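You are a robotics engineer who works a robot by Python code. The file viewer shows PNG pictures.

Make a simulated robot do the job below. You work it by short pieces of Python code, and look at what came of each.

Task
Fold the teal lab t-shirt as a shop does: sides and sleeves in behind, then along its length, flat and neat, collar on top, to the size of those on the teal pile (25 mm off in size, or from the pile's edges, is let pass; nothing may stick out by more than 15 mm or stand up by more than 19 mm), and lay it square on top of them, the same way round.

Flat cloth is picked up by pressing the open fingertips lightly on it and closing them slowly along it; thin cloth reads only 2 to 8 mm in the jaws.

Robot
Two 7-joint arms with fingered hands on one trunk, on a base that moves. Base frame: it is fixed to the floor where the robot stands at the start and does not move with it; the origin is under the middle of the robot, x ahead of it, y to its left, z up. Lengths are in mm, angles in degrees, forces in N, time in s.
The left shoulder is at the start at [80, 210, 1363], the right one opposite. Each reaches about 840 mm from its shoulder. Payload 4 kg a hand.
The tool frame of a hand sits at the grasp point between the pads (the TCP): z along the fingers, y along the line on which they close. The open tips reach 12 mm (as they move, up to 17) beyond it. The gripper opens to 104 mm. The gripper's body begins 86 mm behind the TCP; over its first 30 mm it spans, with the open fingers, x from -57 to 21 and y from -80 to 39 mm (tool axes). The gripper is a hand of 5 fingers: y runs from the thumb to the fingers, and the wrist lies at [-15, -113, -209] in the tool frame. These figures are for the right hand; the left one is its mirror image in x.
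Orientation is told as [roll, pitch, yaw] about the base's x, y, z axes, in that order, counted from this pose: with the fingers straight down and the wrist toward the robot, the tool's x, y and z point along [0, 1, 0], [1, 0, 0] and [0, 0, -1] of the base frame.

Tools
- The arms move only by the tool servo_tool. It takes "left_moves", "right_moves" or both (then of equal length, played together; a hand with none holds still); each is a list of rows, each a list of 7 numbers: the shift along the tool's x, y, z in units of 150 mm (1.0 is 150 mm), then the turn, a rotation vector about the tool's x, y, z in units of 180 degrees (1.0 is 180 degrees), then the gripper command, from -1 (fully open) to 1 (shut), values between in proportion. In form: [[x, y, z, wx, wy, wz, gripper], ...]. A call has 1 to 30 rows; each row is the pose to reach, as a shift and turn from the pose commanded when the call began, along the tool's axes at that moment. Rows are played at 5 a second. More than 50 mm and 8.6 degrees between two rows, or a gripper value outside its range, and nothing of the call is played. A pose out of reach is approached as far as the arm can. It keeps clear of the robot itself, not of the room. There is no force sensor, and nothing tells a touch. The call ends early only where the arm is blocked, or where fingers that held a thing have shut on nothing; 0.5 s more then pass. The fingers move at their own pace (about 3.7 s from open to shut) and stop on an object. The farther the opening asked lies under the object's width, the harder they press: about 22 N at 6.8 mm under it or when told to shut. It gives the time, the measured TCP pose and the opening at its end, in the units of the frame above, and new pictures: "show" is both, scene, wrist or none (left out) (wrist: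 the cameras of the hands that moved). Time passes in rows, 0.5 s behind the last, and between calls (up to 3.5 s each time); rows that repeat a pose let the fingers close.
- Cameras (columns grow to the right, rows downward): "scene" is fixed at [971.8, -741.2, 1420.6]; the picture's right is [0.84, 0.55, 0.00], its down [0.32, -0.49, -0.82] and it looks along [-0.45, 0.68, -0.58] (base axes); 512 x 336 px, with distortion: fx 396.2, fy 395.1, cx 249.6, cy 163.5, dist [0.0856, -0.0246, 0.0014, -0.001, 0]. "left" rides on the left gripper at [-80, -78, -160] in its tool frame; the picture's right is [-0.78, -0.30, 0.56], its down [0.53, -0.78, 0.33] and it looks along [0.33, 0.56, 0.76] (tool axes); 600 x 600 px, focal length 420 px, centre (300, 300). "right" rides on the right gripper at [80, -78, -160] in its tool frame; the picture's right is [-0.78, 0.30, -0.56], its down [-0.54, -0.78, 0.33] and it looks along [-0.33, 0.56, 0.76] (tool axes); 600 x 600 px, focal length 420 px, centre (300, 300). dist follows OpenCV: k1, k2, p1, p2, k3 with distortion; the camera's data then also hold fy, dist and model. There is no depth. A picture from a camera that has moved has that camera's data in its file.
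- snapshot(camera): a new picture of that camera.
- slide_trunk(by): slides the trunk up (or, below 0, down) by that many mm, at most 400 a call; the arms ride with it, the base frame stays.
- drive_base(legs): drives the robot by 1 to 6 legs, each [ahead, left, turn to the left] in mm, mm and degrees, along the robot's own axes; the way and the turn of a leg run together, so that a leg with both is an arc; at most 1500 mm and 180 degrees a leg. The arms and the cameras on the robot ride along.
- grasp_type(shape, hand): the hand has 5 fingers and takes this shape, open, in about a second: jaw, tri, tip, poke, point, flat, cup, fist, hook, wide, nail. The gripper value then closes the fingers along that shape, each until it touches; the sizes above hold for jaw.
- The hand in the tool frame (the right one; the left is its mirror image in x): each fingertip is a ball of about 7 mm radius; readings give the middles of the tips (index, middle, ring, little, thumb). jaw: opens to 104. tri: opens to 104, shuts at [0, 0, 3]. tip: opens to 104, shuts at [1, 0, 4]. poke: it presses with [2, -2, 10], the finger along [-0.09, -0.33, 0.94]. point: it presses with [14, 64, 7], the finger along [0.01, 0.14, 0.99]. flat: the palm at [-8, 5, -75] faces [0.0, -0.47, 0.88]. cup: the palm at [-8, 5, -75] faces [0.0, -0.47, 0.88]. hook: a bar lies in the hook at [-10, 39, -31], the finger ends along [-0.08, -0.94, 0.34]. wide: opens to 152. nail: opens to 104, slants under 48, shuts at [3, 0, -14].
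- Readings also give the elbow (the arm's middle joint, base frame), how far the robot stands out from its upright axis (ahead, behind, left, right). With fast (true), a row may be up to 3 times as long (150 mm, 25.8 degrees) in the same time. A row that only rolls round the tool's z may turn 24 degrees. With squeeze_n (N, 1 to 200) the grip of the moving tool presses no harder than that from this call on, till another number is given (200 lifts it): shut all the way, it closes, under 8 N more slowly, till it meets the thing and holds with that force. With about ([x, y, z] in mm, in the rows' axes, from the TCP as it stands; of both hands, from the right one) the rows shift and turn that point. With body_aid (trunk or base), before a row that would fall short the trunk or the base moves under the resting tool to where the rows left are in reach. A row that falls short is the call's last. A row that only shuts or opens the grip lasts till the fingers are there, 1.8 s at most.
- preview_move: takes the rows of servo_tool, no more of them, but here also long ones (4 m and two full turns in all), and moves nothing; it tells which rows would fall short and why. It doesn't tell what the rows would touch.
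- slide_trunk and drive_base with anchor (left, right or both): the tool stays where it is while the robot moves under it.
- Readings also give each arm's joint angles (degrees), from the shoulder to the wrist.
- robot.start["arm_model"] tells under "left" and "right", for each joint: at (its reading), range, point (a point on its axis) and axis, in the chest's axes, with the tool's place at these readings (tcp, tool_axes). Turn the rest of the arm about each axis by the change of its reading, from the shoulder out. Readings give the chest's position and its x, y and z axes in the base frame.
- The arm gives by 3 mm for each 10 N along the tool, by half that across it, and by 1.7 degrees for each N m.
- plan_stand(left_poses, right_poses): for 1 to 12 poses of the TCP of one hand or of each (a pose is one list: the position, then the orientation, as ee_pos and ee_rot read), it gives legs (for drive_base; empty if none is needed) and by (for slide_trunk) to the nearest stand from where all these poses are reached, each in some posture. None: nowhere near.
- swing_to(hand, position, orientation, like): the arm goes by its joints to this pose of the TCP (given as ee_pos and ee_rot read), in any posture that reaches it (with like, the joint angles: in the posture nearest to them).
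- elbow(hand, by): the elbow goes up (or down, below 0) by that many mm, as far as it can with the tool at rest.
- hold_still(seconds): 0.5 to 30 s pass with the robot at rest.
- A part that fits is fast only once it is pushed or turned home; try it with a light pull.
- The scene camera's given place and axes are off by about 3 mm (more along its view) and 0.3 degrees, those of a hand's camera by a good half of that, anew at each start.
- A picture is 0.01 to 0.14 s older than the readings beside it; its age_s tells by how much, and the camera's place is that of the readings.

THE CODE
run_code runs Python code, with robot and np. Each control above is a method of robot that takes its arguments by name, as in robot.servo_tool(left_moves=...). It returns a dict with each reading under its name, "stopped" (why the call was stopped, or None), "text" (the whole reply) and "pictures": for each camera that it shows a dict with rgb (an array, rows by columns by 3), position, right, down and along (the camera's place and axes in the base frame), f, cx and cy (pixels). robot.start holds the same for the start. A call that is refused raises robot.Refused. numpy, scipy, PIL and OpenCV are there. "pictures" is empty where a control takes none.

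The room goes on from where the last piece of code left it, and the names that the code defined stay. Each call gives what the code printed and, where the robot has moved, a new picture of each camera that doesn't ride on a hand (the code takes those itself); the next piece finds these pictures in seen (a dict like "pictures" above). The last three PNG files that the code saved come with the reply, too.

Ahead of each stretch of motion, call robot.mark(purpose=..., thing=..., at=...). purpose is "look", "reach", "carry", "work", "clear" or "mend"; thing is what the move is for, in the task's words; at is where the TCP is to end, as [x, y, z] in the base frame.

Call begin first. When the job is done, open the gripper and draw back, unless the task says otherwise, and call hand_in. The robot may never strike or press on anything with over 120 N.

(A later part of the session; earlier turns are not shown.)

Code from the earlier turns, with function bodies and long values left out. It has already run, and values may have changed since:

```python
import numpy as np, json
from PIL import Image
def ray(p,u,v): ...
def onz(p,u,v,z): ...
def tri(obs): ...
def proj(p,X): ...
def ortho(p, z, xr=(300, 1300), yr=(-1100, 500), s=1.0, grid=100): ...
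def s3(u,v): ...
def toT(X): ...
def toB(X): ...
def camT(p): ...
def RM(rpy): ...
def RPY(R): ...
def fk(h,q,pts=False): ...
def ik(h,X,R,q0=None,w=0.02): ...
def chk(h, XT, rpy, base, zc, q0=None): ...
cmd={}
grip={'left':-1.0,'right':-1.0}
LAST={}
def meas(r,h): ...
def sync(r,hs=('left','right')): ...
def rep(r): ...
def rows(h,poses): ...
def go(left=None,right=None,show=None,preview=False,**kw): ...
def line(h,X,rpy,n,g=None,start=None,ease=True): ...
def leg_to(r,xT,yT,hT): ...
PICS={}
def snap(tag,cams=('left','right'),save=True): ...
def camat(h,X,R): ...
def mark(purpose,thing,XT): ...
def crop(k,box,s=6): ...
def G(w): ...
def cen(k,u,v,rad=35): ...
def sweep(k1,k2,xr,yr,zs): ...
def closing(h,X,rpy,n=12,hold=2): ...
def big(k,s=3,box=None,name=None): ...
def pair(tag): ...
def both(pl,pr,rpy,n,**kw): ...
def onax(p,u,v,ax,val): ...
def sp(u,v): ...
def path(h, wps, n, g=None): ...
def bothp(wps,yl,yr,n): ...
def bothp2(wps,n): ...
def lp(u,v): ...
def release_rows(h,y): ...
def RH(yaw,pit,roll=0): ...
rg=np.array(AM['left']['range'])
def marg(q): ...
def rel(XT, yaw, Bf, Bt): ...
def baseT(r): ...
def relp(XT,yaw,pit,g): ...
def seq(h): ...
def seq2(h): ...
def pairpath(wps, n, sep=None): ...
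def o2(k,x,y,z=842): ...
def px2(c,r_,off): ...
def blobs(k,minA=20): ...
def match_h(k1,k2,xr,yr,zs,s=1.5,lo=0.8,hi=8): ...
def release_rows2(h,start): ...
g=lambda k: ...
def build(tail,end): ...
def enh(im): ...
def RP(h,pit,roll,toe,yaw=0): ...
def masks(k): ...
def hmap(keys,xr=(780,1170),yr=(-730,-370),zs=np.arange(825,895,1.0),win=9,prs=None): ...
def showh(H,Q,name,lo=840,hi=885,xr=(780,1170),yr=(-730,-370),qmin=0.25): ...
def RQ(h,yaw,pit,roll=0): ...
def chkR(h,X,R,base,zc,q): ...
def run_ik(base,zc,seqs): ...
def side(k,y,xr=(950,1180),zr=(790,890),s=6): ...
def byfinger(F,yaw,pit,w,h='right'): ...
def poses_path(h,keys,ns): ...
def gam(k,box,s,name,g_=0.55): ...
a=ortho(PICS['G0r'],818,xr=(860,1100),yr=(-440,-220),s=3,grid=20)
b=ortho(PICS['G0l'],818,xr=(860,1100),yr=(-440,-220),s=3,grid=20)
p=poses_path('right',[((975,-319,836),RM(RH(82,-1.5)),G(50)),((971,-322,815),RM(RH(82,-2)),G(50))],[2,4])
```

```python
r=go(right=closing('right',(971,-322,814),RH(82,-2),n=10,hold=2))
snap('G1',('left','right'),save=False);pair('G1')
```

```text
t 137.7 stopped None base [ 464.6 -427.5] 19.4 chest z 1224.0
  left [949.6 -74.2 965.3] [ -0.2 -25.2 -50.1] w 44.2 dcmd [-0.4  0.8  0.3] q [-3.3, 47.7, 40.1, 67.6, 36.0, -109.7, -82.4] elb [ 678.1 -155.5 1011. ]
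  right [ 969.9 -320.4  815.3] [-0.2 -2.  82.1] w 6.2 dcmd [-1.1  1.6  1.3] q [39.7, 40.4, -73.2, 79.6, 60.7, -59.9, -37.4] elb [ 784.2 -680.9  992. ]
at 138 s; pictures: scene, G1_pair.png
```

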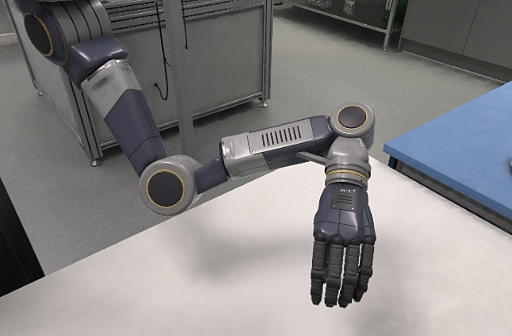

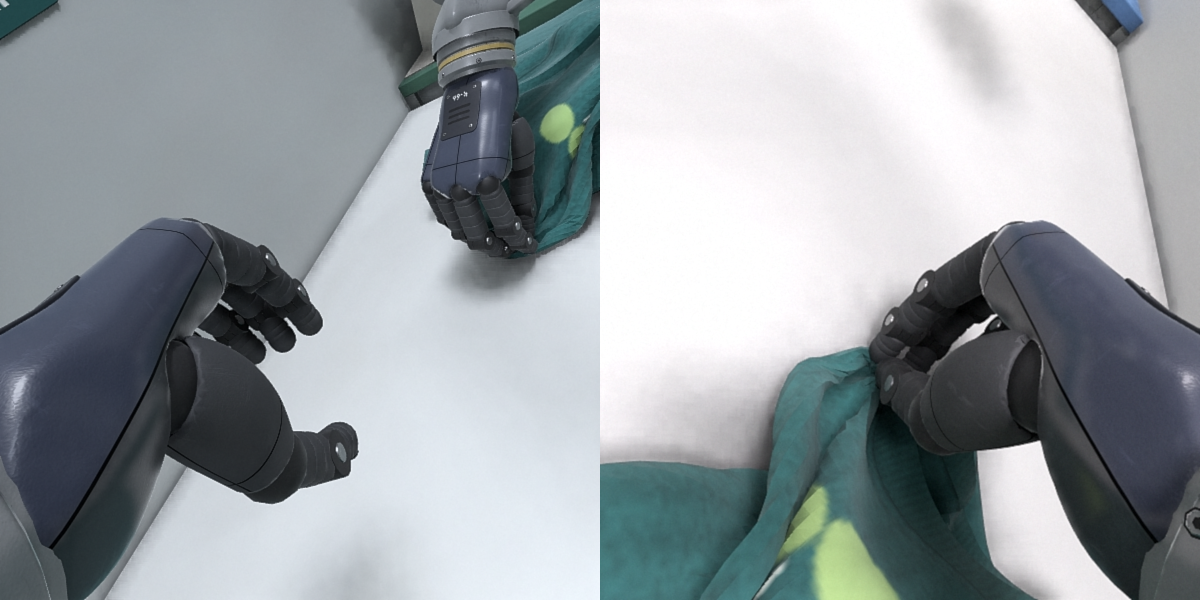

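```python
n=16
pr=path('right',[((962,-345,900),RH(74,-6)),((930,-440,1010),RH(48,-14)),((885,-570,1090),RH(15,-24))],n)
pl0=[(cmd['left'][0],cmd['left'][1],grip['left'])]*5
pl=pl0+path('left',[((1010,-180,985),RH(-50,-24)),((1065,-320,965),RH(-50,-22))],n-5,G(56))
go(left=pl,right=pr,preview=True)
B=baseT(LAST['r']);q=np.array(LAST['r']['right_joint angles'],float)
for X,R,g_ in pr[::3]+[pr[-1]]:
    q,e,el=chkR('right',X,R,B,1224,q);print(X.round(),q.round(),np.round(e,1),el.round(),round(marg(q)))
q=np.array(LAST['r']['left_joint angles'],float)
for X,R,g_ in pl[5::3]+[pl[-1]]:
    q,e,el=chkR('left',X,R,B,1224,q);print(X.round(),q.round(),np.round(e,1),el.round(),round(marg(q)))
```

```text
right hand would fall short: row 13, 14, 15, 16 (row 13: the arm would meet the robot's body; short by 14.0 mm and 3.0 degrees; the last pose is in reach with the trunk moved by 150.0 mm; with body_aid the robot looks for a place from which the rows are in reach)
left fingertips at the last pose, as now bent (base frame): [[895.0, -693.0, 973.0], [911.0, -687.0, 973.0], [927.0, -680.0, 977.0], [940.0, -673.0, 989.0], [882.0, -639.0, 952.0]]
right fingertips at the last pose, as now bent (base frame): [[649.0, -831.0, 1090.0], [645.0, -849.0, 1092.0], [639.0, -865.0, 1092.0], [634.0, -880.0, 1104.0], [637.0, -836.0, 1092.0]]
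[ 970. -325.  833.] [ 40.  41. -72.  81.  61. -61. -36.] 0.0 [ 782. -685.  996.] 54
[ 962. -345.  901.] [ 47.  41. -70.  95.  58. -67. -24.] 0.0 [ 769. -705.  995.] 48
[ 945. -394.  968.] [ 59.  37. -68. 114.  50. -75. -10.] 0.0 [ 731. -724.  981.] 33
[ 924. -458. 1024.] [ 71.  32. -64. 132.  43. -85.   1.] 0.0 [ 688. -728.  965.] 15
[ 902. -520. 1066.] [ 79.  29. -56. 144.  41. -94.   8.] 2.2 [ 663. -725.  958.] 3
[ 885. -570. 1090.] [  67.   30.  -27.  144.   44. -106.    5.] 34.1 [ 691. -703.  955.] 3
[ 885. -570. 1090.] [  51.   27.  -10.  144.   40. -112.   -1.] 34.0 [ 707. -664.  949.] 3
[959. -90. 970.] [  -5.   49.   39.   67.   35. -107.  -81.] 0.0 [ 679. -162. 1014.] 8
[ 997. -154.  984.] [ -14.   50.   38.   68.   33. -100.  -75.] 0.0 [ 686. -194. 1018.] 15
[1034. -233.  982.] [-23.  50.  36.  66.  31. -91. -70.] 0.0 [ 687. -229. 1021.] 24
[1060. -303.  970.] [-30.  52.  34.  60.  28. -81. -66.] 0.0 [ 687. -255. 1025.] 34
[1065. -320.  965.] [-31.  52.  33.  59.  27. -78. -65.] 0.0 [ 686. -260. 1026.] 37
at 138 s; pictures: scene
```

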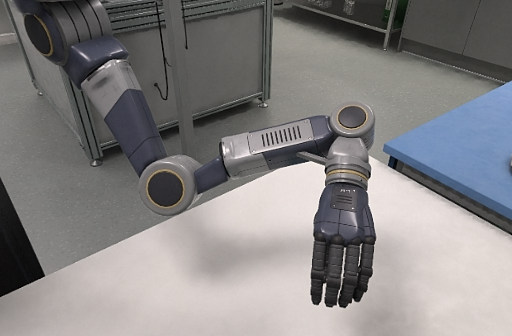

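```python
n=14
pr=path('right',[((965,-345,900),RH(76,-5)),((960,-440,995),RH(60,-12)),((955,-565,1050),RH(42,-20))],n)
pl0=[(cmd['left'][0],cmd['left'][1],grip['left'])]*4
pl=pl0+path('left',[((1010,-180,985),RH(-50,-24)),((1070,-320,960),RH(-50,-22))],n-4,G(56))
go(left=pl,right=pr,preview=True)
B=baseT(LAST['r']);q=np.array(LAST['r']['right_joint angles'],float)
for X,R,g_ in pr[::3]+[pr[-1]]:
    q,e,el=chkR('right',X,R,B,1224,q);print(X.round(),q.round(),np.round(e,1),el.round(),round(marg(q)))
print(rg)
```

```text
every row is in reach
left fingertips at the last pose, as now bent (base frame): [[900.0, -694.0, 968.0], [916.0, -689.0, 968.0], [931.0, -682.0, 972.0], [945.0, -675.0, 984.0], [886.0, -641.0, 947.0]]
right fingertips at the last pose, as now bent (base frame): [[712.0, -845.0, 1050.0], [717.0, -863.0, 1051.0], [720.0, -880.0, 1052.0], [722.0, -895.0, 1064.0], [704.0, -855.0, 1052.0]]
[ 970. -325.  833.] [ 40.  42. -72.  81.  62. -61. -36.] 0.0 [ 784. -684.  997.] 54
[ 965. -347.  904.] [ 46.  43. -70.  94.  60. -68. -26.] 0.0 [ 778. -706. 1002.] 47
[ 961. -407.  971.] [ 59.  42. -66. 109.  60. -75. -18.] 0.0 [ 746. -737.  997.] 38
[ 958. -481. 1018.] [ 73.  39. -60. 119.  62. -81. -15.] 0.0 [ 701. -756.  987.] 28
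[ 956. -548. 1045.] [ 85.  37. -55. 124.  66. -84. -17.] 0.0 [ 663. -760.  977.] 22
[ 955. -565. 1050.] [ 88.  36. -53. 124.  67. -85. -17.] 0.0 [ 654. -759.  975.] 19
[[-107.  107.]
 [ -66.  124.]
 [-147.  147.]
 [   2.  147.]
 [-164.  164.]
 [-115.  115.]
 [-172.  172.]]
at 138 s; pictures: scene
```

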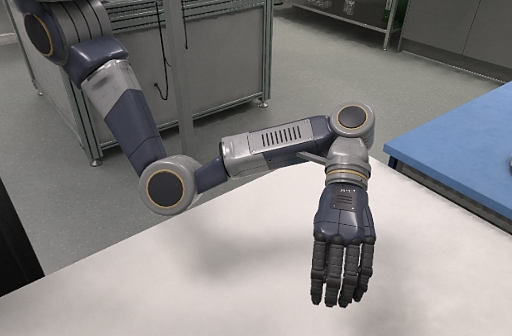

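```python
for k,p in PICS.items():
    if k.endswith('s'): continue
    out=[]
    for X in [(650,-830,850),(800,-850,850),(950,-850,850),(700,-950,850)]:
        u,v=proj(p,np.array(X,float));out.append(int(0<u<600 and 0<v<600))
    if sum(out): print(k,out,p['position'].round())
```

```text
ar [1, 1, 1, 1] [ 531. -149. 1281.]
br [1, 1, 1, 1] [ 721. -272. 1271.]
0r [0, 1, 1, 0] [ 340.  -72. 1281.]
gr [0, 0, 1, 0] [ 620. -210. 1239.]
jr [0, 0, 1, 0] [ 554. -207.  937.]
kr [0, 0, 1, 0] [ 517. -205.  892.]
lr [0, 0, 1, 0] [ 492. -205.  907.]
ur [0, 0, 1, 0] [ 690. -589.  957.]
vr [0, 0, 1, 0] [ 666. -588.  941.]
wr [0, 1, 1, 0] [ 754. -641. 1138.]
xr [0, 0, 1, 0] [ 693. -608. 1141.]
at 138 s; pictures: none, as the robot has not moved
```

```python
a=ortho(PICS['br'],850,xr=(400,1300),yr=(-1200,-400),s=0.8);b=ortho(PICS['ar'],850,xr=(400,1300),yr=(-1200,-400),s=0.8)
Image.fromarray(np.hstack([a,b])).save('c.png')
Image.fromarray(np.hstack([PICS['br']['rgb'],PICS['ar']['rgb']])).save('a.png')
```

```text
at 138 s; pictures: c.png, a.png
```

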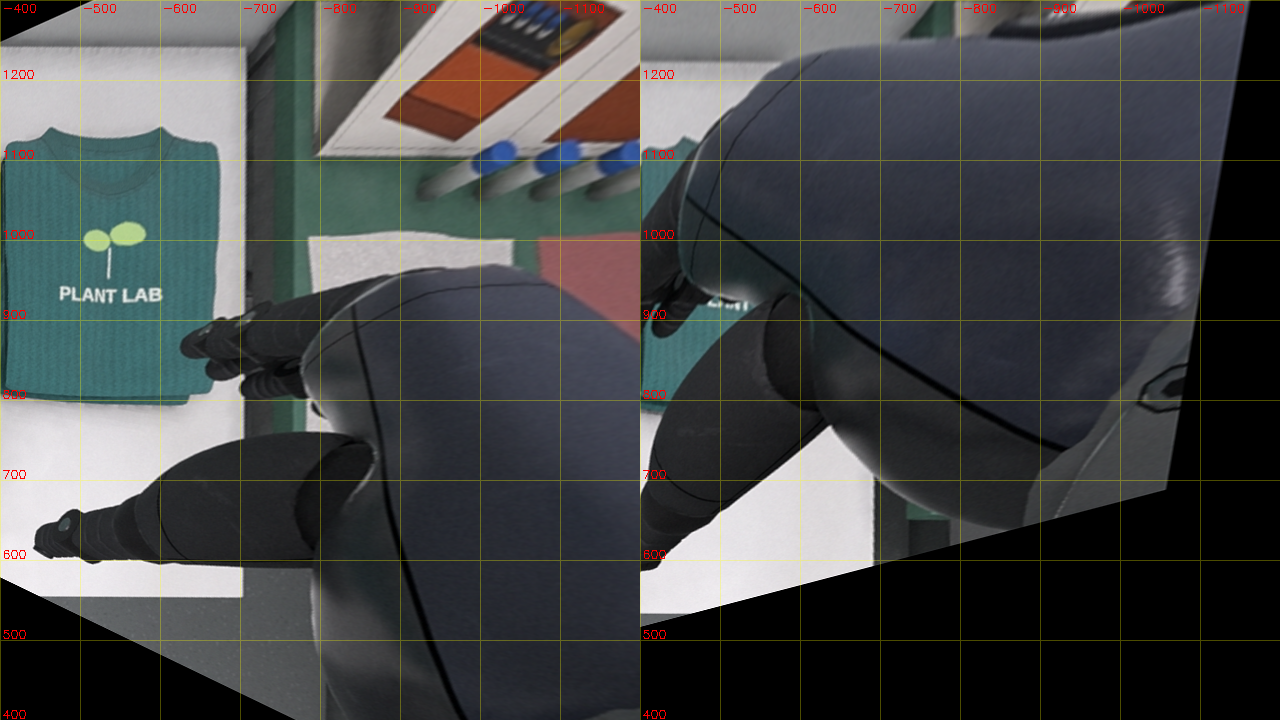

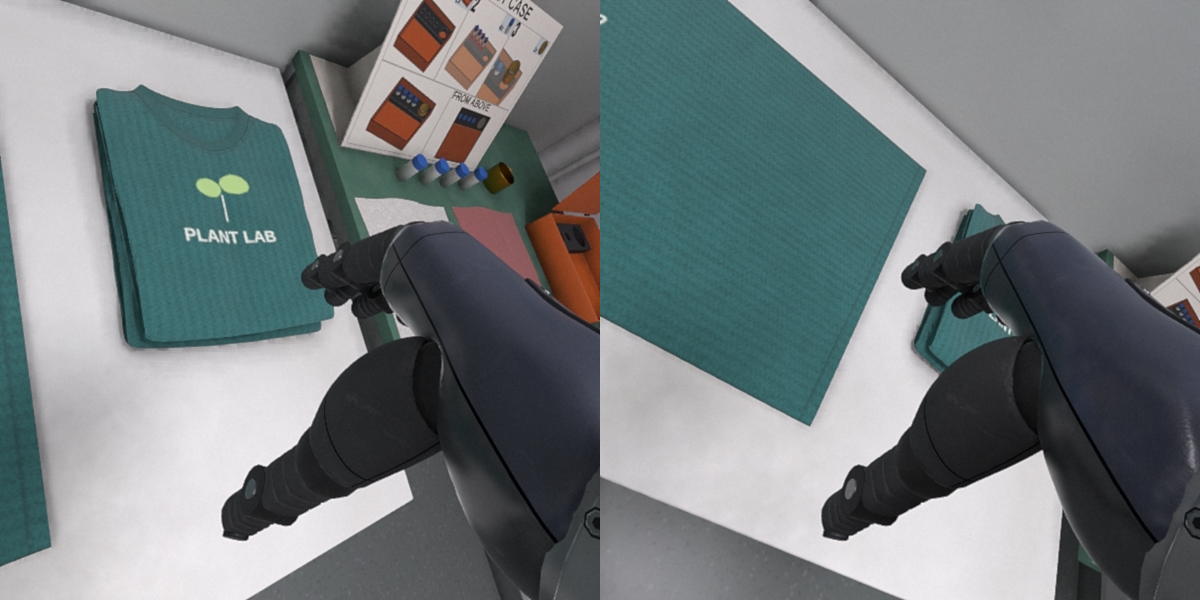

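```python
mark('mend','teal t-shirt: lift the shoulder off the hem',(955,-565,1050))
r=go(left=pl,right=pr)
snap('G2',('left','right'),save=False);pair('G2')
```

```text
t 141.8 stopped None base [ 464.6 -427.5] 19.4 chest z 1224.7
  left [1069.3 -319.7  960.3] [ -0.  -22.3 -49.8] w 55.3 dcmd [-0.7  0.3  0.3] q [-32.2, 51.3, 34.2, 59.2, 27.2, -77.9, -66.2] elb [ 687.  -261.8 1024. ]
  right [ 954.2 -564.6 1050.3] [ -0.3 -19.8  42.1] w 2.0 dcmd [-0.8  0.4  0.3] q [90.2, 36.3, -54.8, 125.9, 67.6, -84.6, -16.7] elb [ 651.9 -762.   976. ]
at 142 s; pictures: scene, G2_pair.png
```

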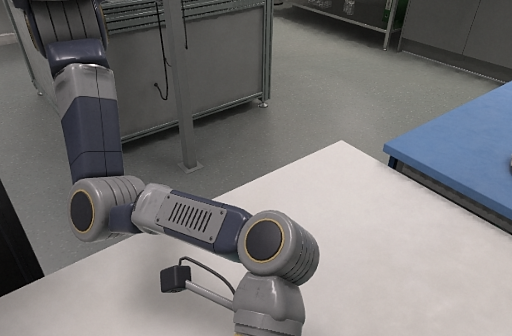

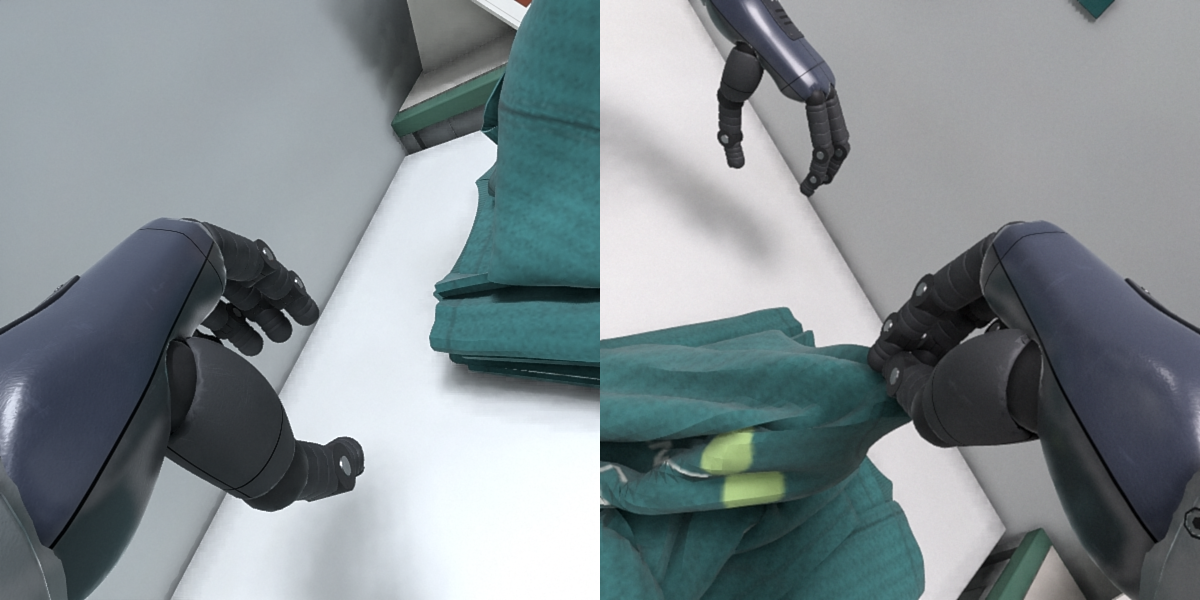

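```python
gam('G2l',(400,100,600,420),3.5,'a.png')
gam('G2r',(0,280,400,600),3,'b.png')
a=ortho(PICS['G2r'],848,xr=(960,1200),yr=(-580,-360),s=3,grid=20);b=ortho(PICS['G2l'],848,xr=(960,1200),yr=(-580,-360),s=3,grid=20)
im=np.hstack([a,b]).astype('f4');Image.fromarray((255*(im/255)**0.6).astype(np.uint8)).save('c.png')
```

```text
at 142 s; pictures: a.png, b.png, c.png
```

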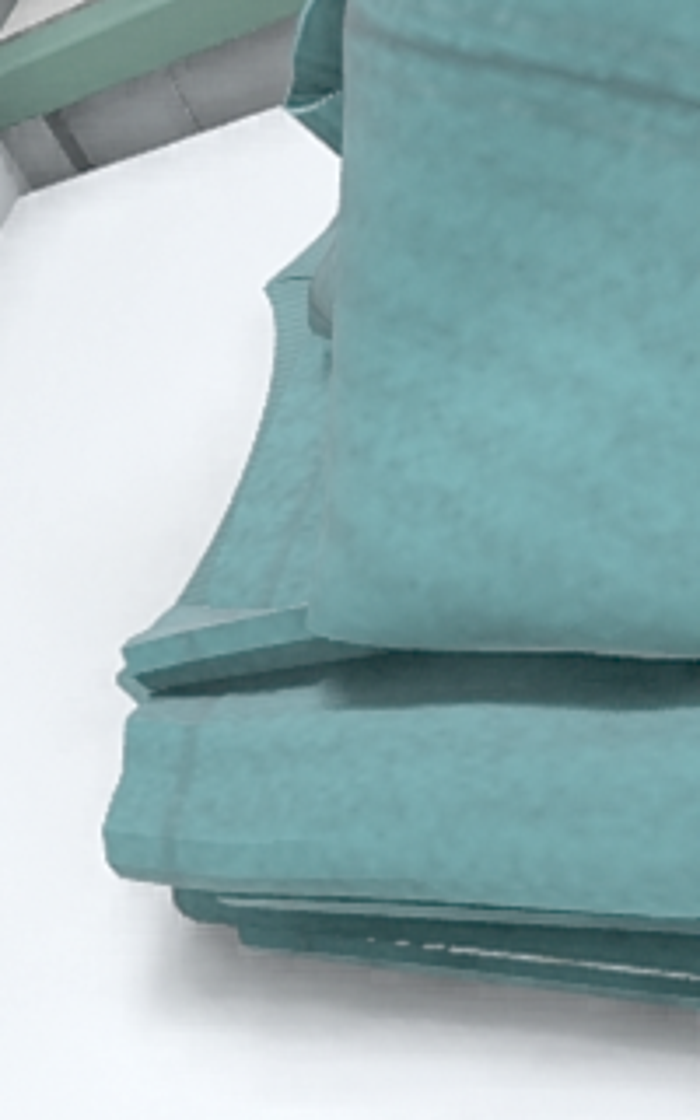

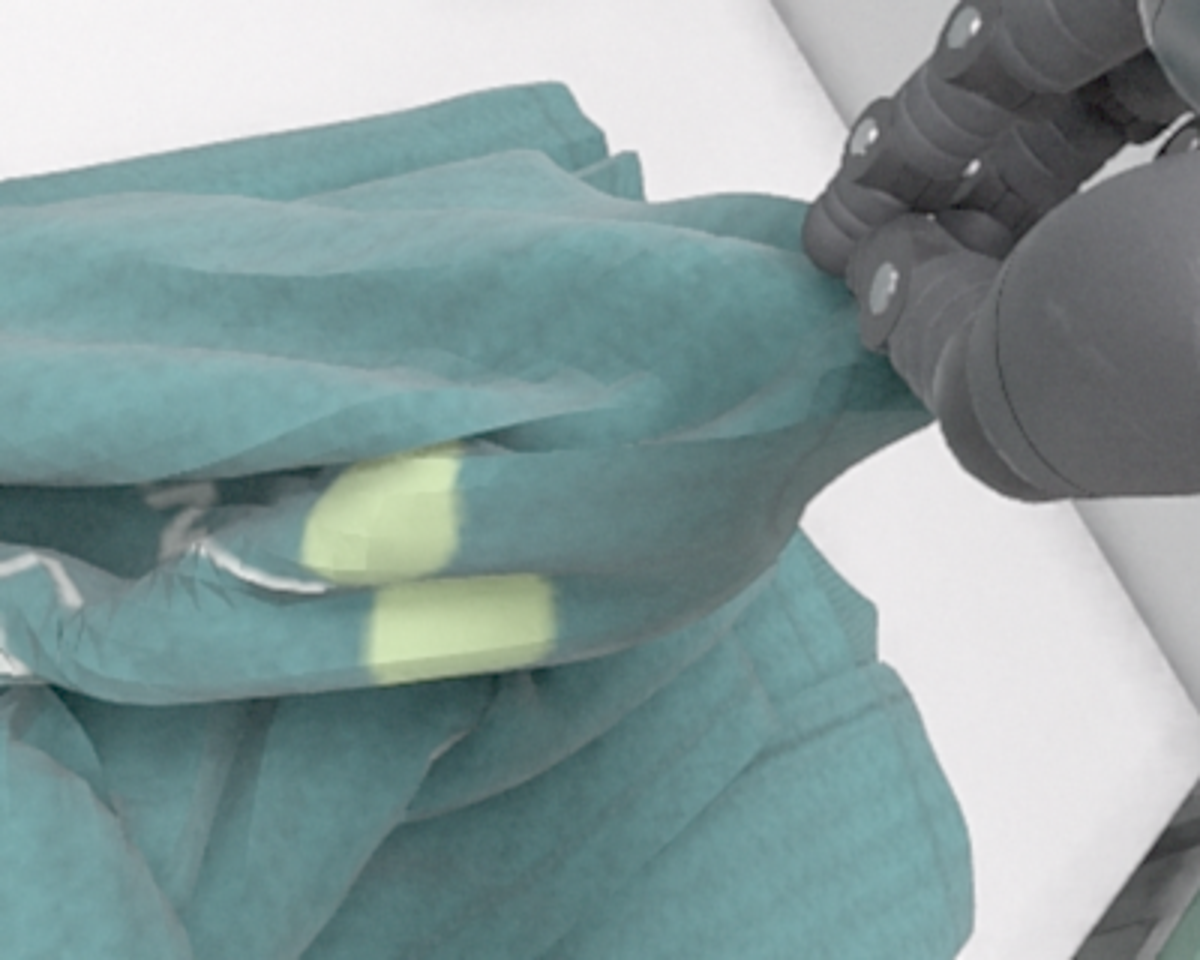

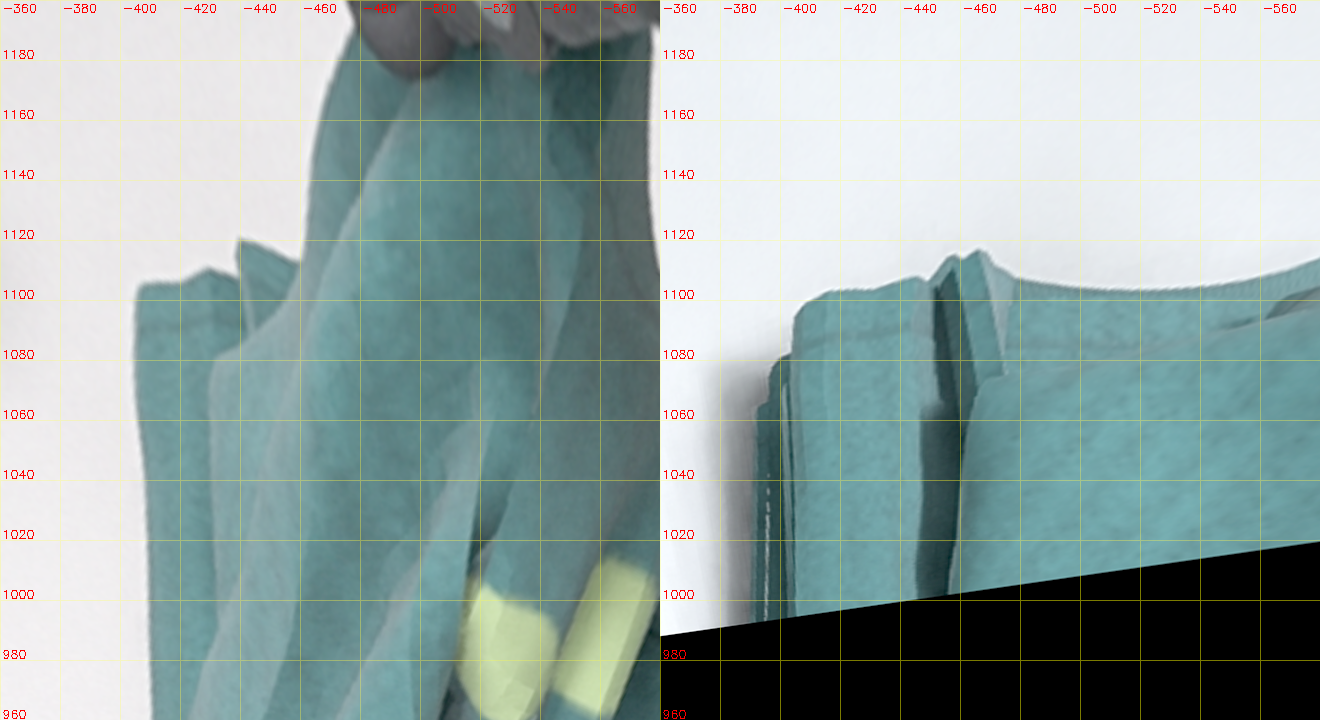

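```python
L=PICS['G2l'];Rr=PICS['G2r']
def pl_(u,v): return (L,400+(u+.5)/3.5-.5,100+(v+.5)/3.5-.5)
def pr_(u,v): return (Rr,(u+.5)/3-.5,280+(v+.5)/3-.5)
print('right tip',tri([pl_(266,288),pr_(877,605)]))
print('hem corner',tri([pl_(104,845),pr_(563,84)]))
print('hem flap corner',tri([pl_(124,650),pr_(637,152)]))
print('hem kink',tri([pl_(130,712),pr_(604,135)]))
for z in (830,835,840,845):
    print(z,onz(*pl_(266,288),z).round(),onz(*pr_(877,605),z).round(),'left tip?',onz(*pl_(118,683),z).round(),'corner1',onz(*pl_(175,895),z).round(),'corner2',onz(*pl_(240,935),z-15).round())
a=ortho(PICS['br'],838,xr=(760,1200),yr=(-740,-360),s=2,grid=20);b=ortho(PICS['G2r'],838,xr=(760,1200),yr=(-740,-360),s=2,grid=20)
im=np.hstack([a,b]).astype('f4');Image.fromarray((255*(im/255)**0.6).astype(np.uint8)).save('c.png')
print(list(PICS.keys()))
```

```text
right tip (array([1138.5, -620.5,  825.5]), [0.5, 0.5])
hem corner (array([1098.8, -409.8,  852.5]), [1.1, 1.1])
hem flap corner (array([1100.4, -449.2,  867.7]), [0.9, 0.9])
hem kink (array([1097.4, -437.1,  861.3]), [0.4, 0.4])
830 [1134. -614.  830.] [1135. -620.  830.] left tip? [1129. -470.  830.] corner1 [1093. -412.  830.] corner2 [1086. -412.  815.]
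835 [1130. -607.  835.] [1130. -620.  835.] left tip? [1125. -466.  835.] corner1 [1090. -409.  835.] corner2 [1083. -409.  820.]
840 [1125. -600.  840.] [1125. -619.  840.] left tip? [1121. -462.  840.] corner1 [1087. -406.  840.] corner2 [1079. -407.  825.]
845 [1121. -593.  845.] [1120. -619.  845.] left tip? [1116. -458.  845.] corner1 [1083. -403.  845.] corner2 [1076. -404.  830.]
['al', 'ar', 'bl', 'br', '0l', '0r', '0s', 'cl', 'cr', 'dl', 'dr', 'el', 'er', 'fl', 'fr', 'fs', 'gl', 'gr', 'gs', 'hl', 'hr', 'hs', 'il', 'ir', 'is', 'jl', 'jr', 'js', 'kl', 'kr', 'ks', 'll', 'lr', 'ls', 'ml', 'mr', 'ms', 'nl', 'nr', 'ns', 'ol', 'or', 'os', 'pl', 'pr', 'ps', 'ql', 'qr', 'qs', 'rl', 'rr', 'rs', 'sl', 'sr', 'tl', 'tr', 'ul', 'ur', 'vl', 'vr', 'wl', 'wr', 'xl', 'xr', 'yl', 'yr', 'zl', 'zr', 'Al', 'Ar', 'Bl', 'Br', 'Cl', 'Cr', 'Dl', 'Dr', 'El', 'Er', 'Es', 'Fl', 'Fr', 'G0l', 'G0r', 'G0s', 'G1l', 'G1r', 'G2l', 'G2r']
at 142 s; pictures: c.png
```

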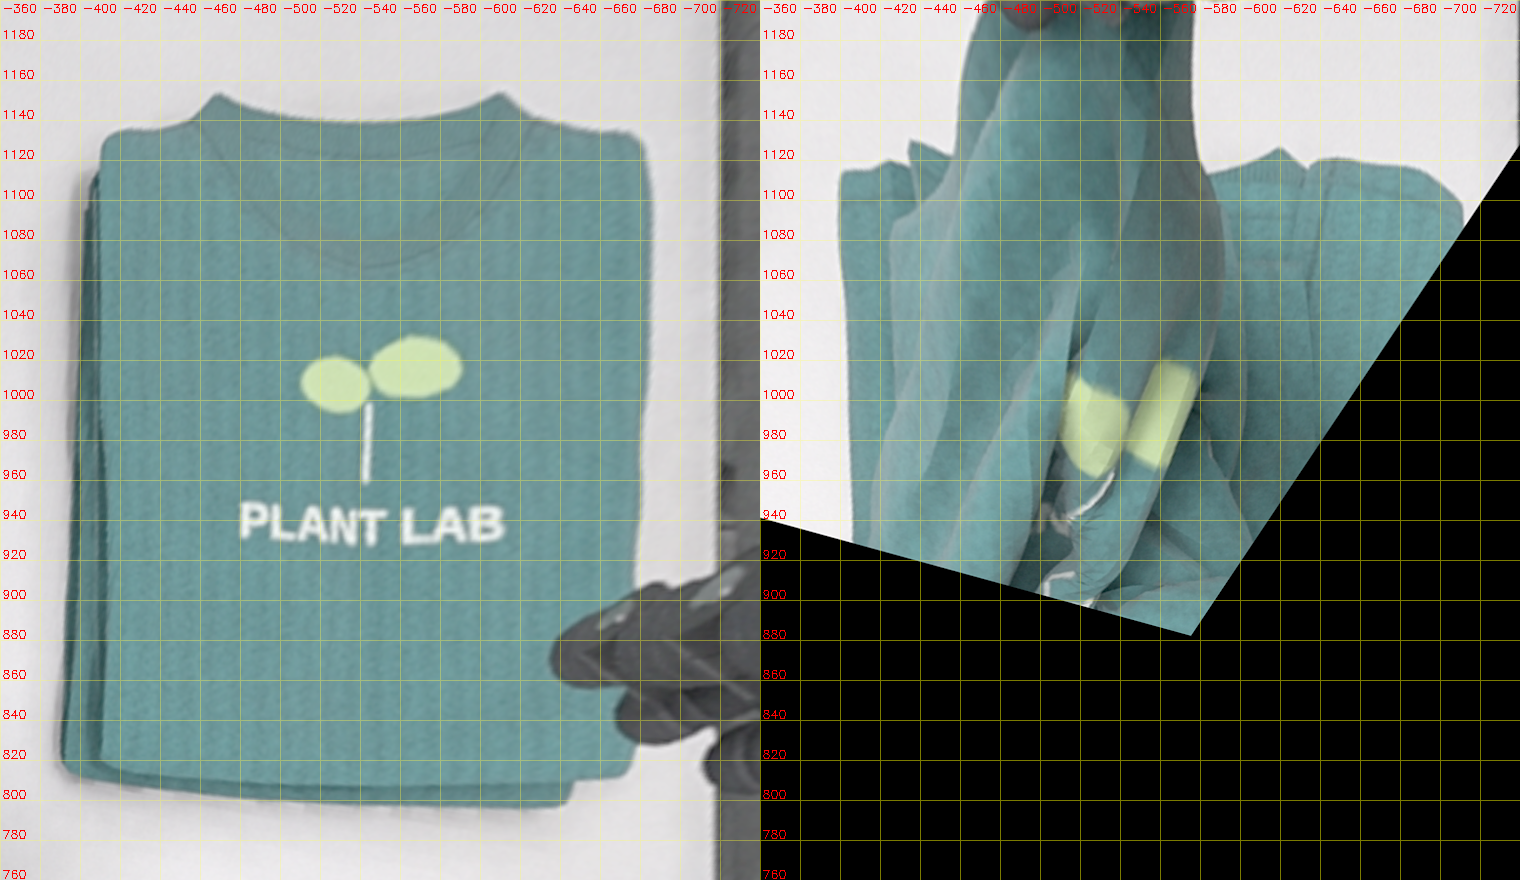

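```python
B=baseT(LAST['r']);q0=np.array(LAST['r']['left_joint angles'],float)
for yaw in (-80,-65,-50,-35,-20):
    for pit in (-3,-8):
        q,e,el=chk('left',(1062,-445,848),RH(yaw,pit),B,1224,q0);print(yaw,pit,q.round(),np.round(e,1),el.round(),round(marg(q)))
for k,uv in (('G2l',None),):
    pass
H,Q=hmap(['br','ar'],xr=(780,1170),yr=(-730,-370),zs=np.arange(815,850,1.0)) if False else (None,None)
```

```text
-80 -3 [-32.  71.  23.   5.  18. -64. -84.] 21.2 [ 737. -271. 1111.] 3
-80 -8 [-31.  70.  26.   5.  21. -64. -88.] 19.3 [ 737. -265. 1106.] 3
-65 -3 [-34.  69.  23.   9.  16. -58. -70.] 0.0 [ 730. -278. 1099.] 7
-65 -8 [-34.  64.  26.  16.  20. -59. -74.] 0.0 [ 720. -278. 1079.] 14
-50 -3 [-40.  59.  24.  29.  10. -57. -50.] 0.0 [ 696. -297. 1054.] 27
-50 -8 [-41.  55.  27.  34.  14. -56. -55.] 0.0 [ 683. -298. 1038.] 32
-35 -3 [-45.  54.  25.  38.  -1. -54. -30.] 0.0 [ 673. -312. 1034.] 36
-35 -8 [-47.  50.  29.  44.   2. -51. -35.] 0.0 [ 657. -314. 1019.] 42
-20 -3 [-50.  52.  25.  42. -14. -52.  -8.] 0.0 [ 658. -323. 1025.] 40
-20 -8 [-53.  48.  30.  47. -14. -47. -11.] 0.0 [ 640. -328. 1012.] 45
at 142 s; pictures: none, as the robot has not moved
```

```python
mark('mend','teal t-shirt: hem corner',(1048,-436,850))
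pl=path('left',[((1062,-385,930),RH(-52,-12)),((1048,-434,888),RH(-55,-3))],7,G(62))
go(left=pl,preview=True)
r=go(left=pl)
snap('G3',('left','right'),save=False);pair('G3')
```

```text
every row is in reach
left fingertips at the last pose, as now bent (base frame): [[839.0, -801.0, 887.0], [856.0, -796.0, 887.0], [872.0, -792.0, 891.0], [887.0, -789.0, 903.0], [827.0, -731.0, 884.0]]
t 143.8 stopped None base [ 464.6 -427.5] 19.4 chest z 1224.8
  left [1047.7 -433.1  889.3] [  0.   -3.2 -55.2] w 60.1 dcmd [-0.3  0.9  1.3] q [-41.1, 56.2, 23.3, 42.6, 12.0, -70.1, -53.2] elb [ 690.2 -296.9 1043. ]
  right [ 954.3 -564.4 1050.6] [ -0.1 -20.   42. ] w 2.0 dcmd [-0.7  0.6  0.6] q [90.3, 36.1, -54.7, 125.8, 67.8, -84.5, -16.8] elb [ 651.6 -761.   976. ]
at 144 s; pictures: scene, G3_pair.png
```

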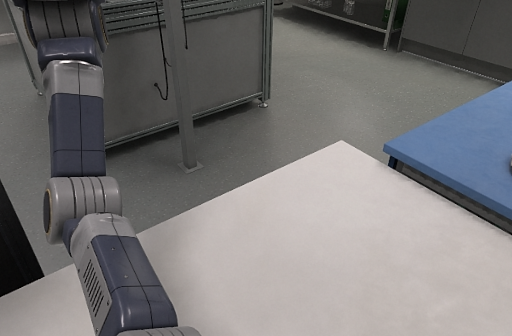

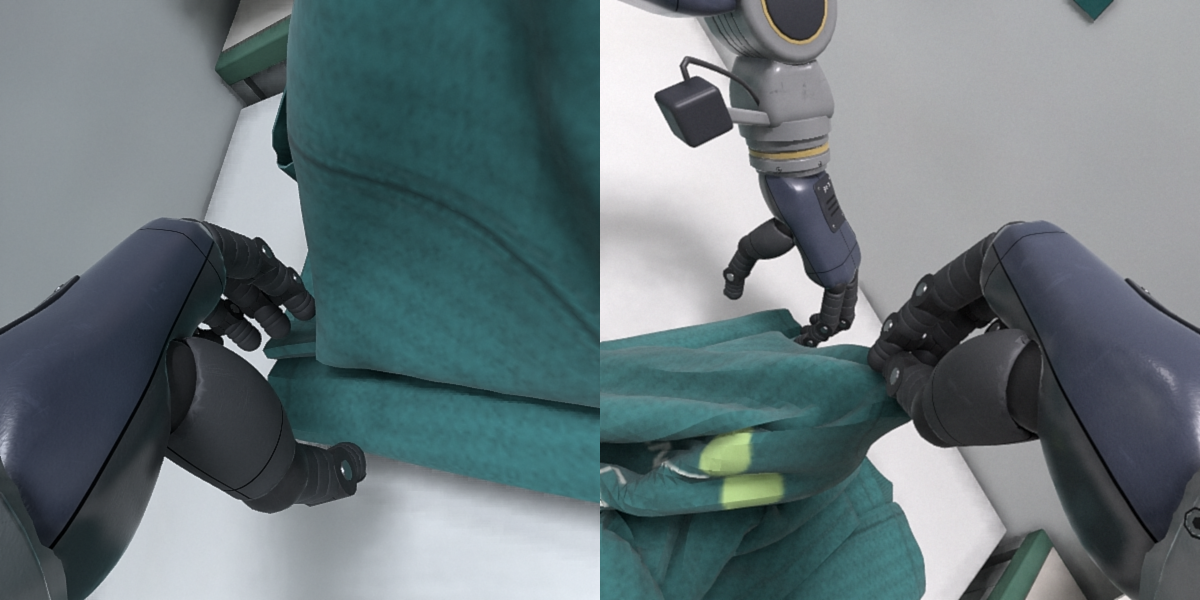

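```python
gam('G3l',(230,250,470,490),4.5,'a.png')
gam('G3r',(80,240,300,400),5,'b.png')
print('sleeve corner',tri([pl_(320,635),(PICS['G3l'],317,360)]),tri([pl_(320,635),pr_(535,152)]))
a=ortho(PICS['G3l'],858,xr=(960,1160),yr=(-520,-360),s=4,grid=20);b=ortho(PICS['G2l'],858,xr=(960,1160),yr=(-520,-360),s=4,grid=20)
im=np.hstack([a,b]).astype('f4');Image.fromarray((255*(im/255)**0.6).astype(np.uint8)).save('c.png')
```

```text
sleeve corner (array([1054.7, -445.4,  872.9]), [0.7, 0.7]) (array([1054.9, -444.9,  874.1]), [1.5, 1.5])
at 144 s; pictures: a.png, b.png, c.png
```

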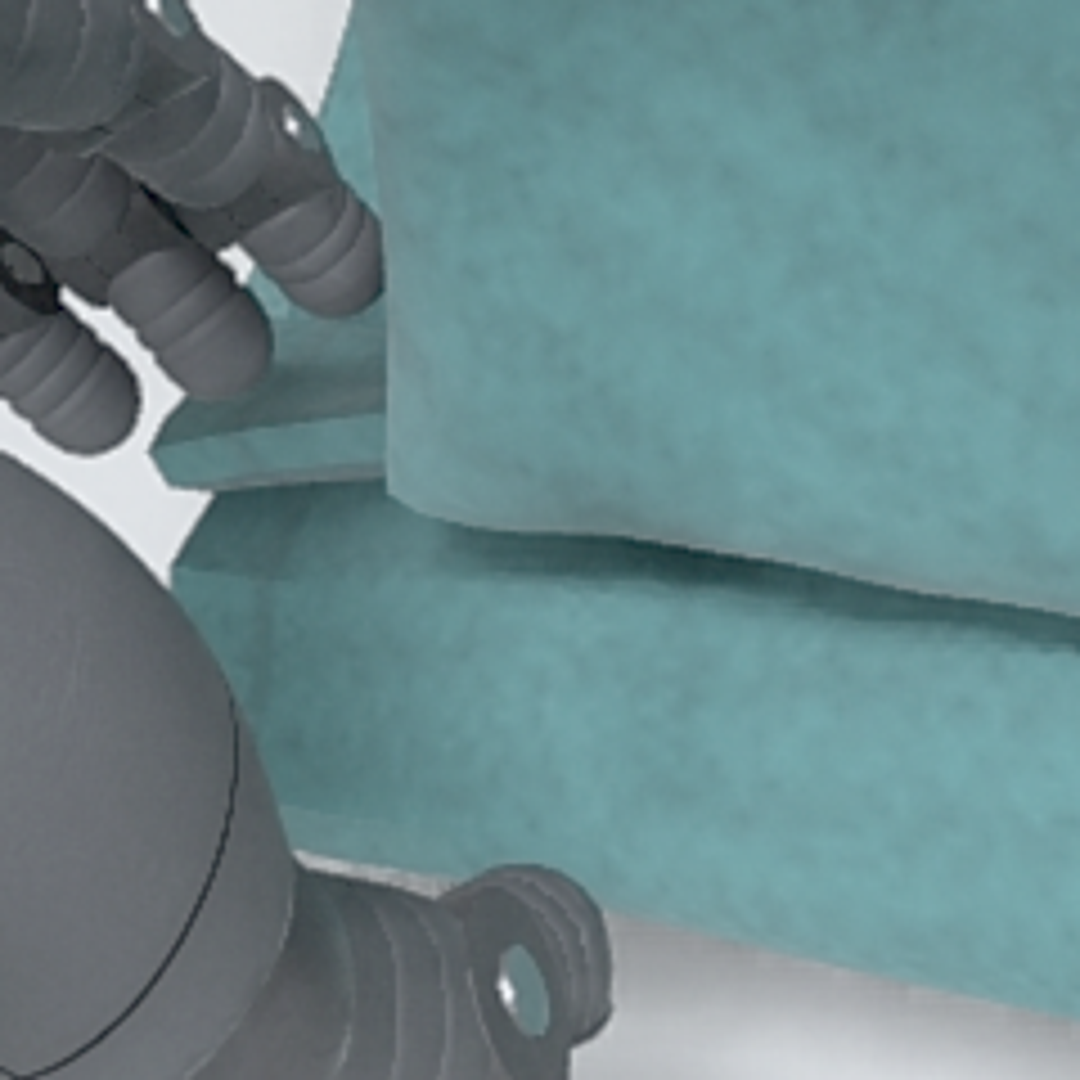

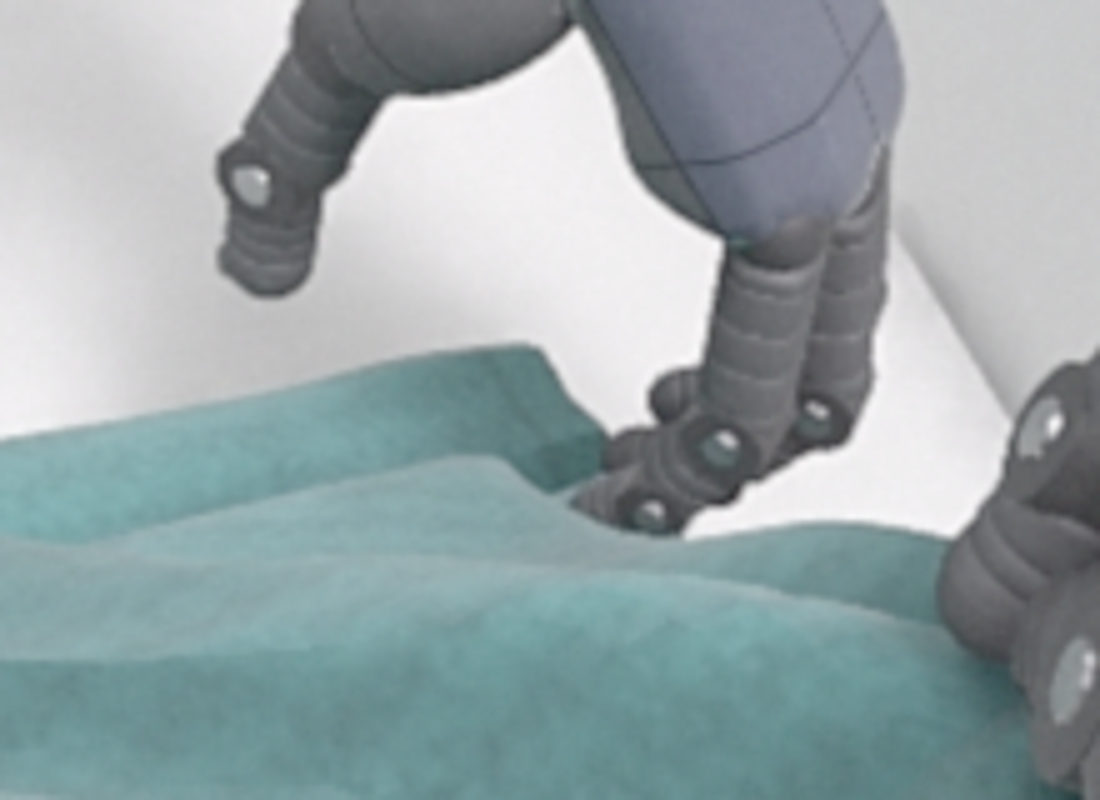

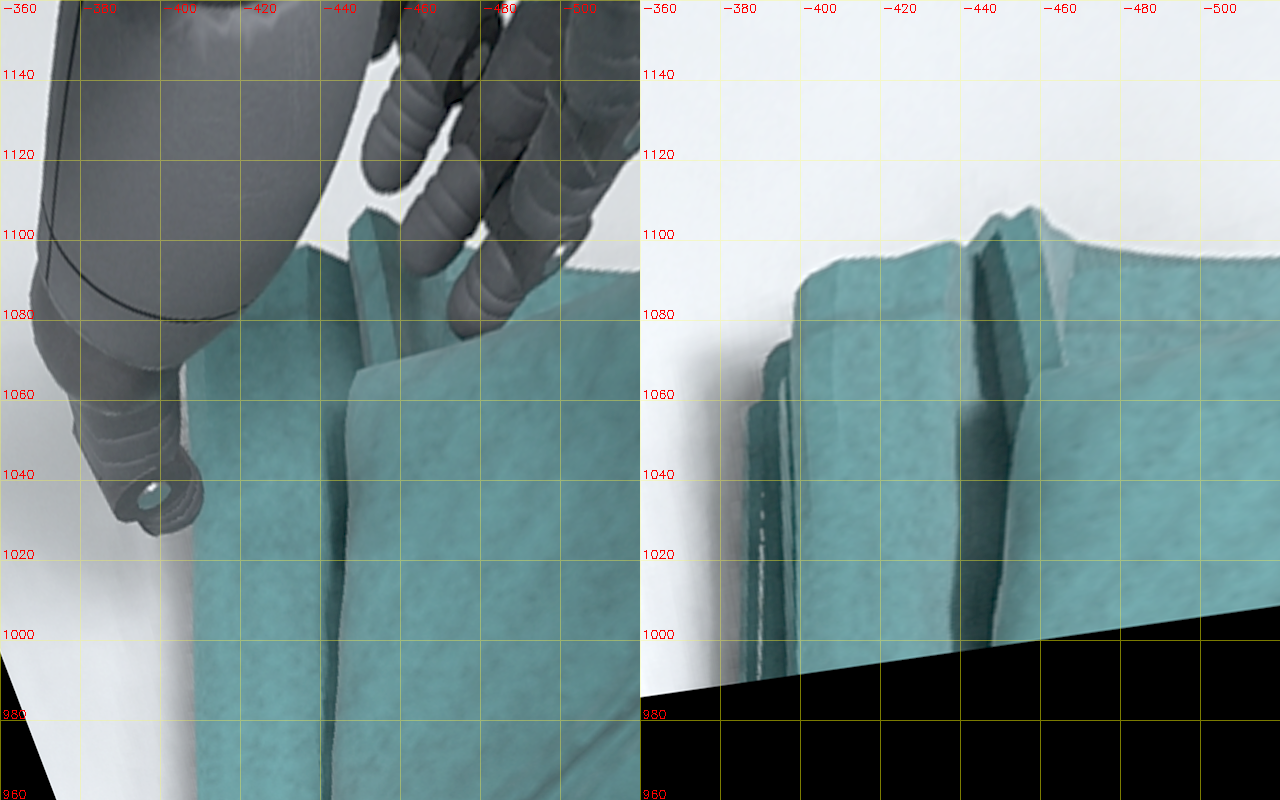

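```python
pl=path('left',[((1072,-432,876),RH(-55,-3)),((1076,-432,849),RH(-55,-3))],5,G(58))
rr=go(left=pl,preview=True)
if 'every row' in rr['text']:
    mark('mend','teal t-shirt: hem corner',(1076,-432,849))
    r=go(left=pl)
    snap('G4',('left','right'),save=False);gam('G4l',(230,250,470,490),4.5,'a.png');gam('G4r',(80,240,300,400),5,'b.png')
```

```text
every row is in reach
left fingertips at the last pose, as now bent (base frame): [[867.0, -811.0, 848.0], [884.0, -807.0, 848.0], [900.0, -802.0, 852.0], [914.0, -800.0, 864.0], [853.0, -737.0, 845.0]]
t 145.3 stopped None base [ 464.6 -427.5] 19.4 chest z 1224.9
  left [1076.1 -432.3  853.5] [  0.1  -3.7 -55.2] w 61.0 dcmd [ 0.1 -0.3  4.5] q [-36.4, 62.7, 23.3, 22.4, 13.4, -58.1, -59.0] elb [ 716.4 -284.1 1071. ]
  right [ 953.3 -564.6 1051. ] [ -0.1 -20.1  42. ] w 2.0 dcmd [-1.7  0.4  1. ] q [90.3, 36.1, -54.7, 125.8, 67.7, -84.5, -16.9] elb [ 651.6 -761.   976. ]
at 145 s; pictures: scene, a.png, b.png
```

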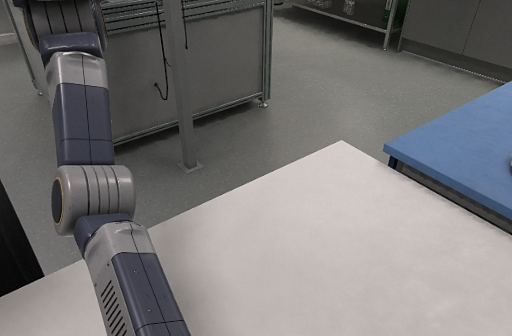

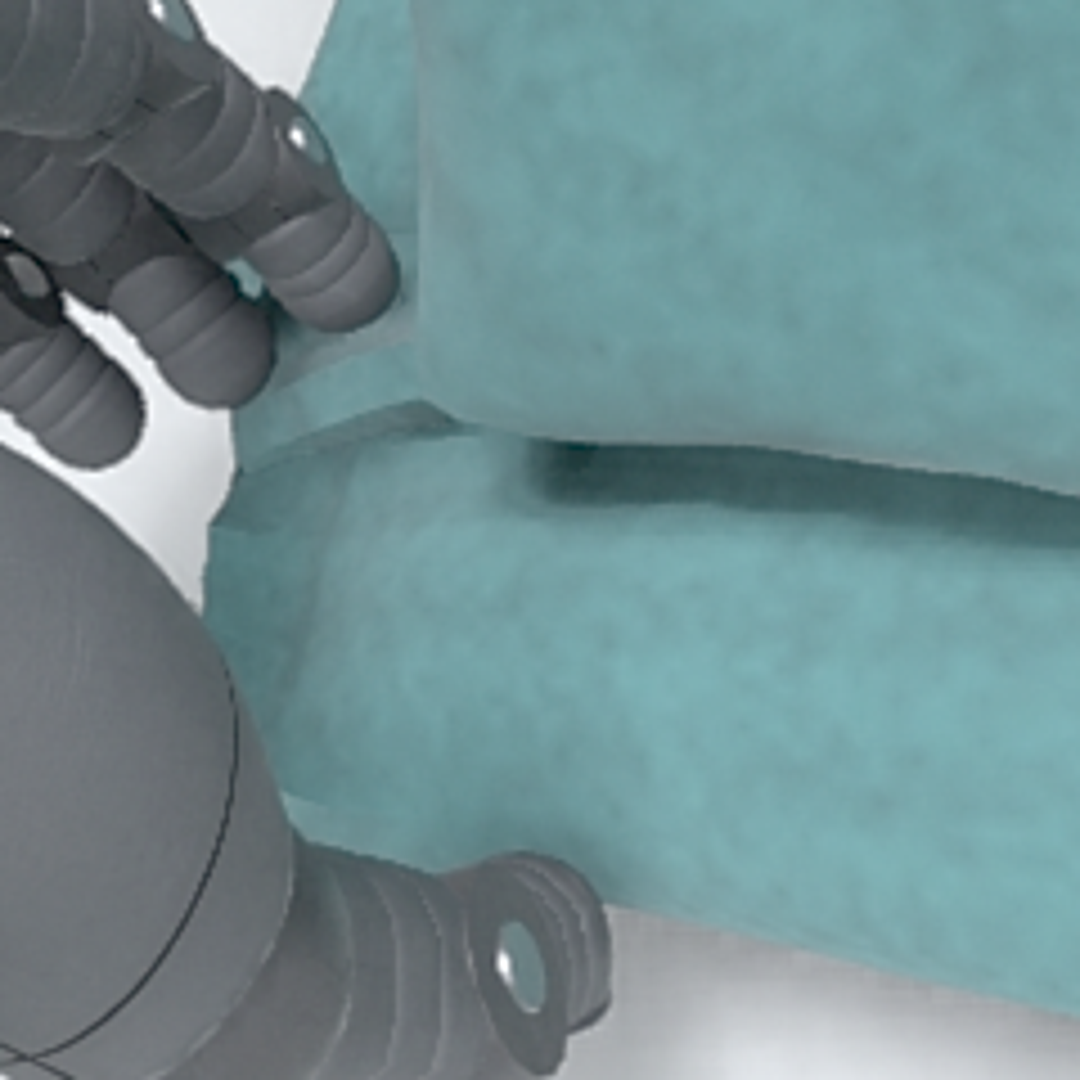

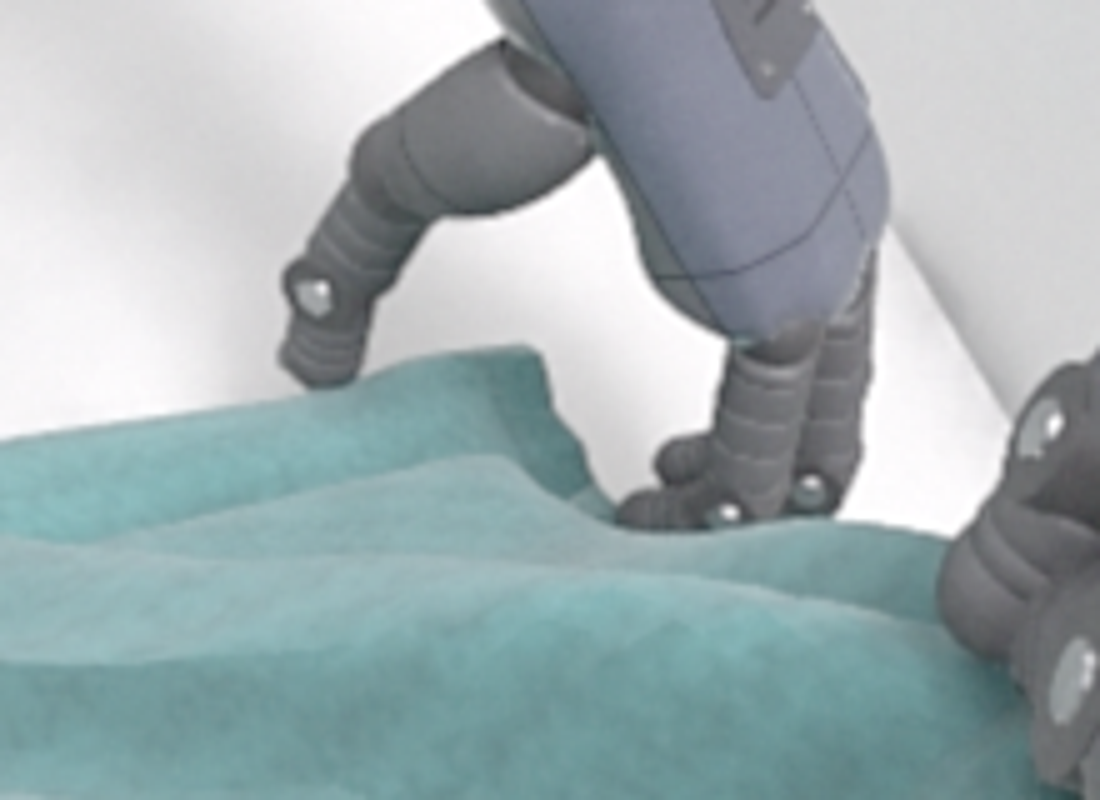

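```python
R_=RM(RH(-55,-3));X0=np.array([1076,-432,851.0]);ey=R_[:,1]*np.array([1,1,0])
n=11;g0=grip['left'];pl=[]
for i in range(n+2):
    t=min(1,(i+1)/n);pl.append((X0+ey*12*min(1,max(0,(i)/n)),R_,g0+(1-g0)*t))
rr=go(left=pl,preview=True)
if 'every row' in rr['text']:
    r=go(left=pl)
    snap('G5',('left','right'),save=False);pair('G5');gam('G5l',(230,250,470,490),4.5,'a.png');gam('G5r',(80,240,300,400),5,'b.png')
```

```text
every row is in reach
left fingertips at the last pose, as now bent (base frame): [[870.0, -821.0, 850.0], [886.0, -817.0, 851.0], [903.0, -812.0, 854.0], [916.0, -810.0, 866.0], [857.0, -749.0, 846.0]]
t 148.6 stopped None base [ 464.6 -427.5] 19.4 chest z 1224.8
  left [1083.7 -441.1  855.2] [  0.1  -3.3 -55. ] w 10.6 dcmd [0.9 0.7 4.2] q [-35.8, 66.3, 22.8, 15.7, 12.8, -54.9, -58.3] elb [ 725.9 -283.9 1088. ]
  right [ 953.9 -564.2 1050.6] [ -0.1 -20.   42. ] w 2.0 dcmd [-1.1  0.8  0.6] q [90.2, 36.1, -54.7, 125.8, 67.7, -84.5, -16.8] elb [ 651.6 -761.   976. ]
at 149 s; pictures: scene, G5_pair.png, a.png, b.png
```

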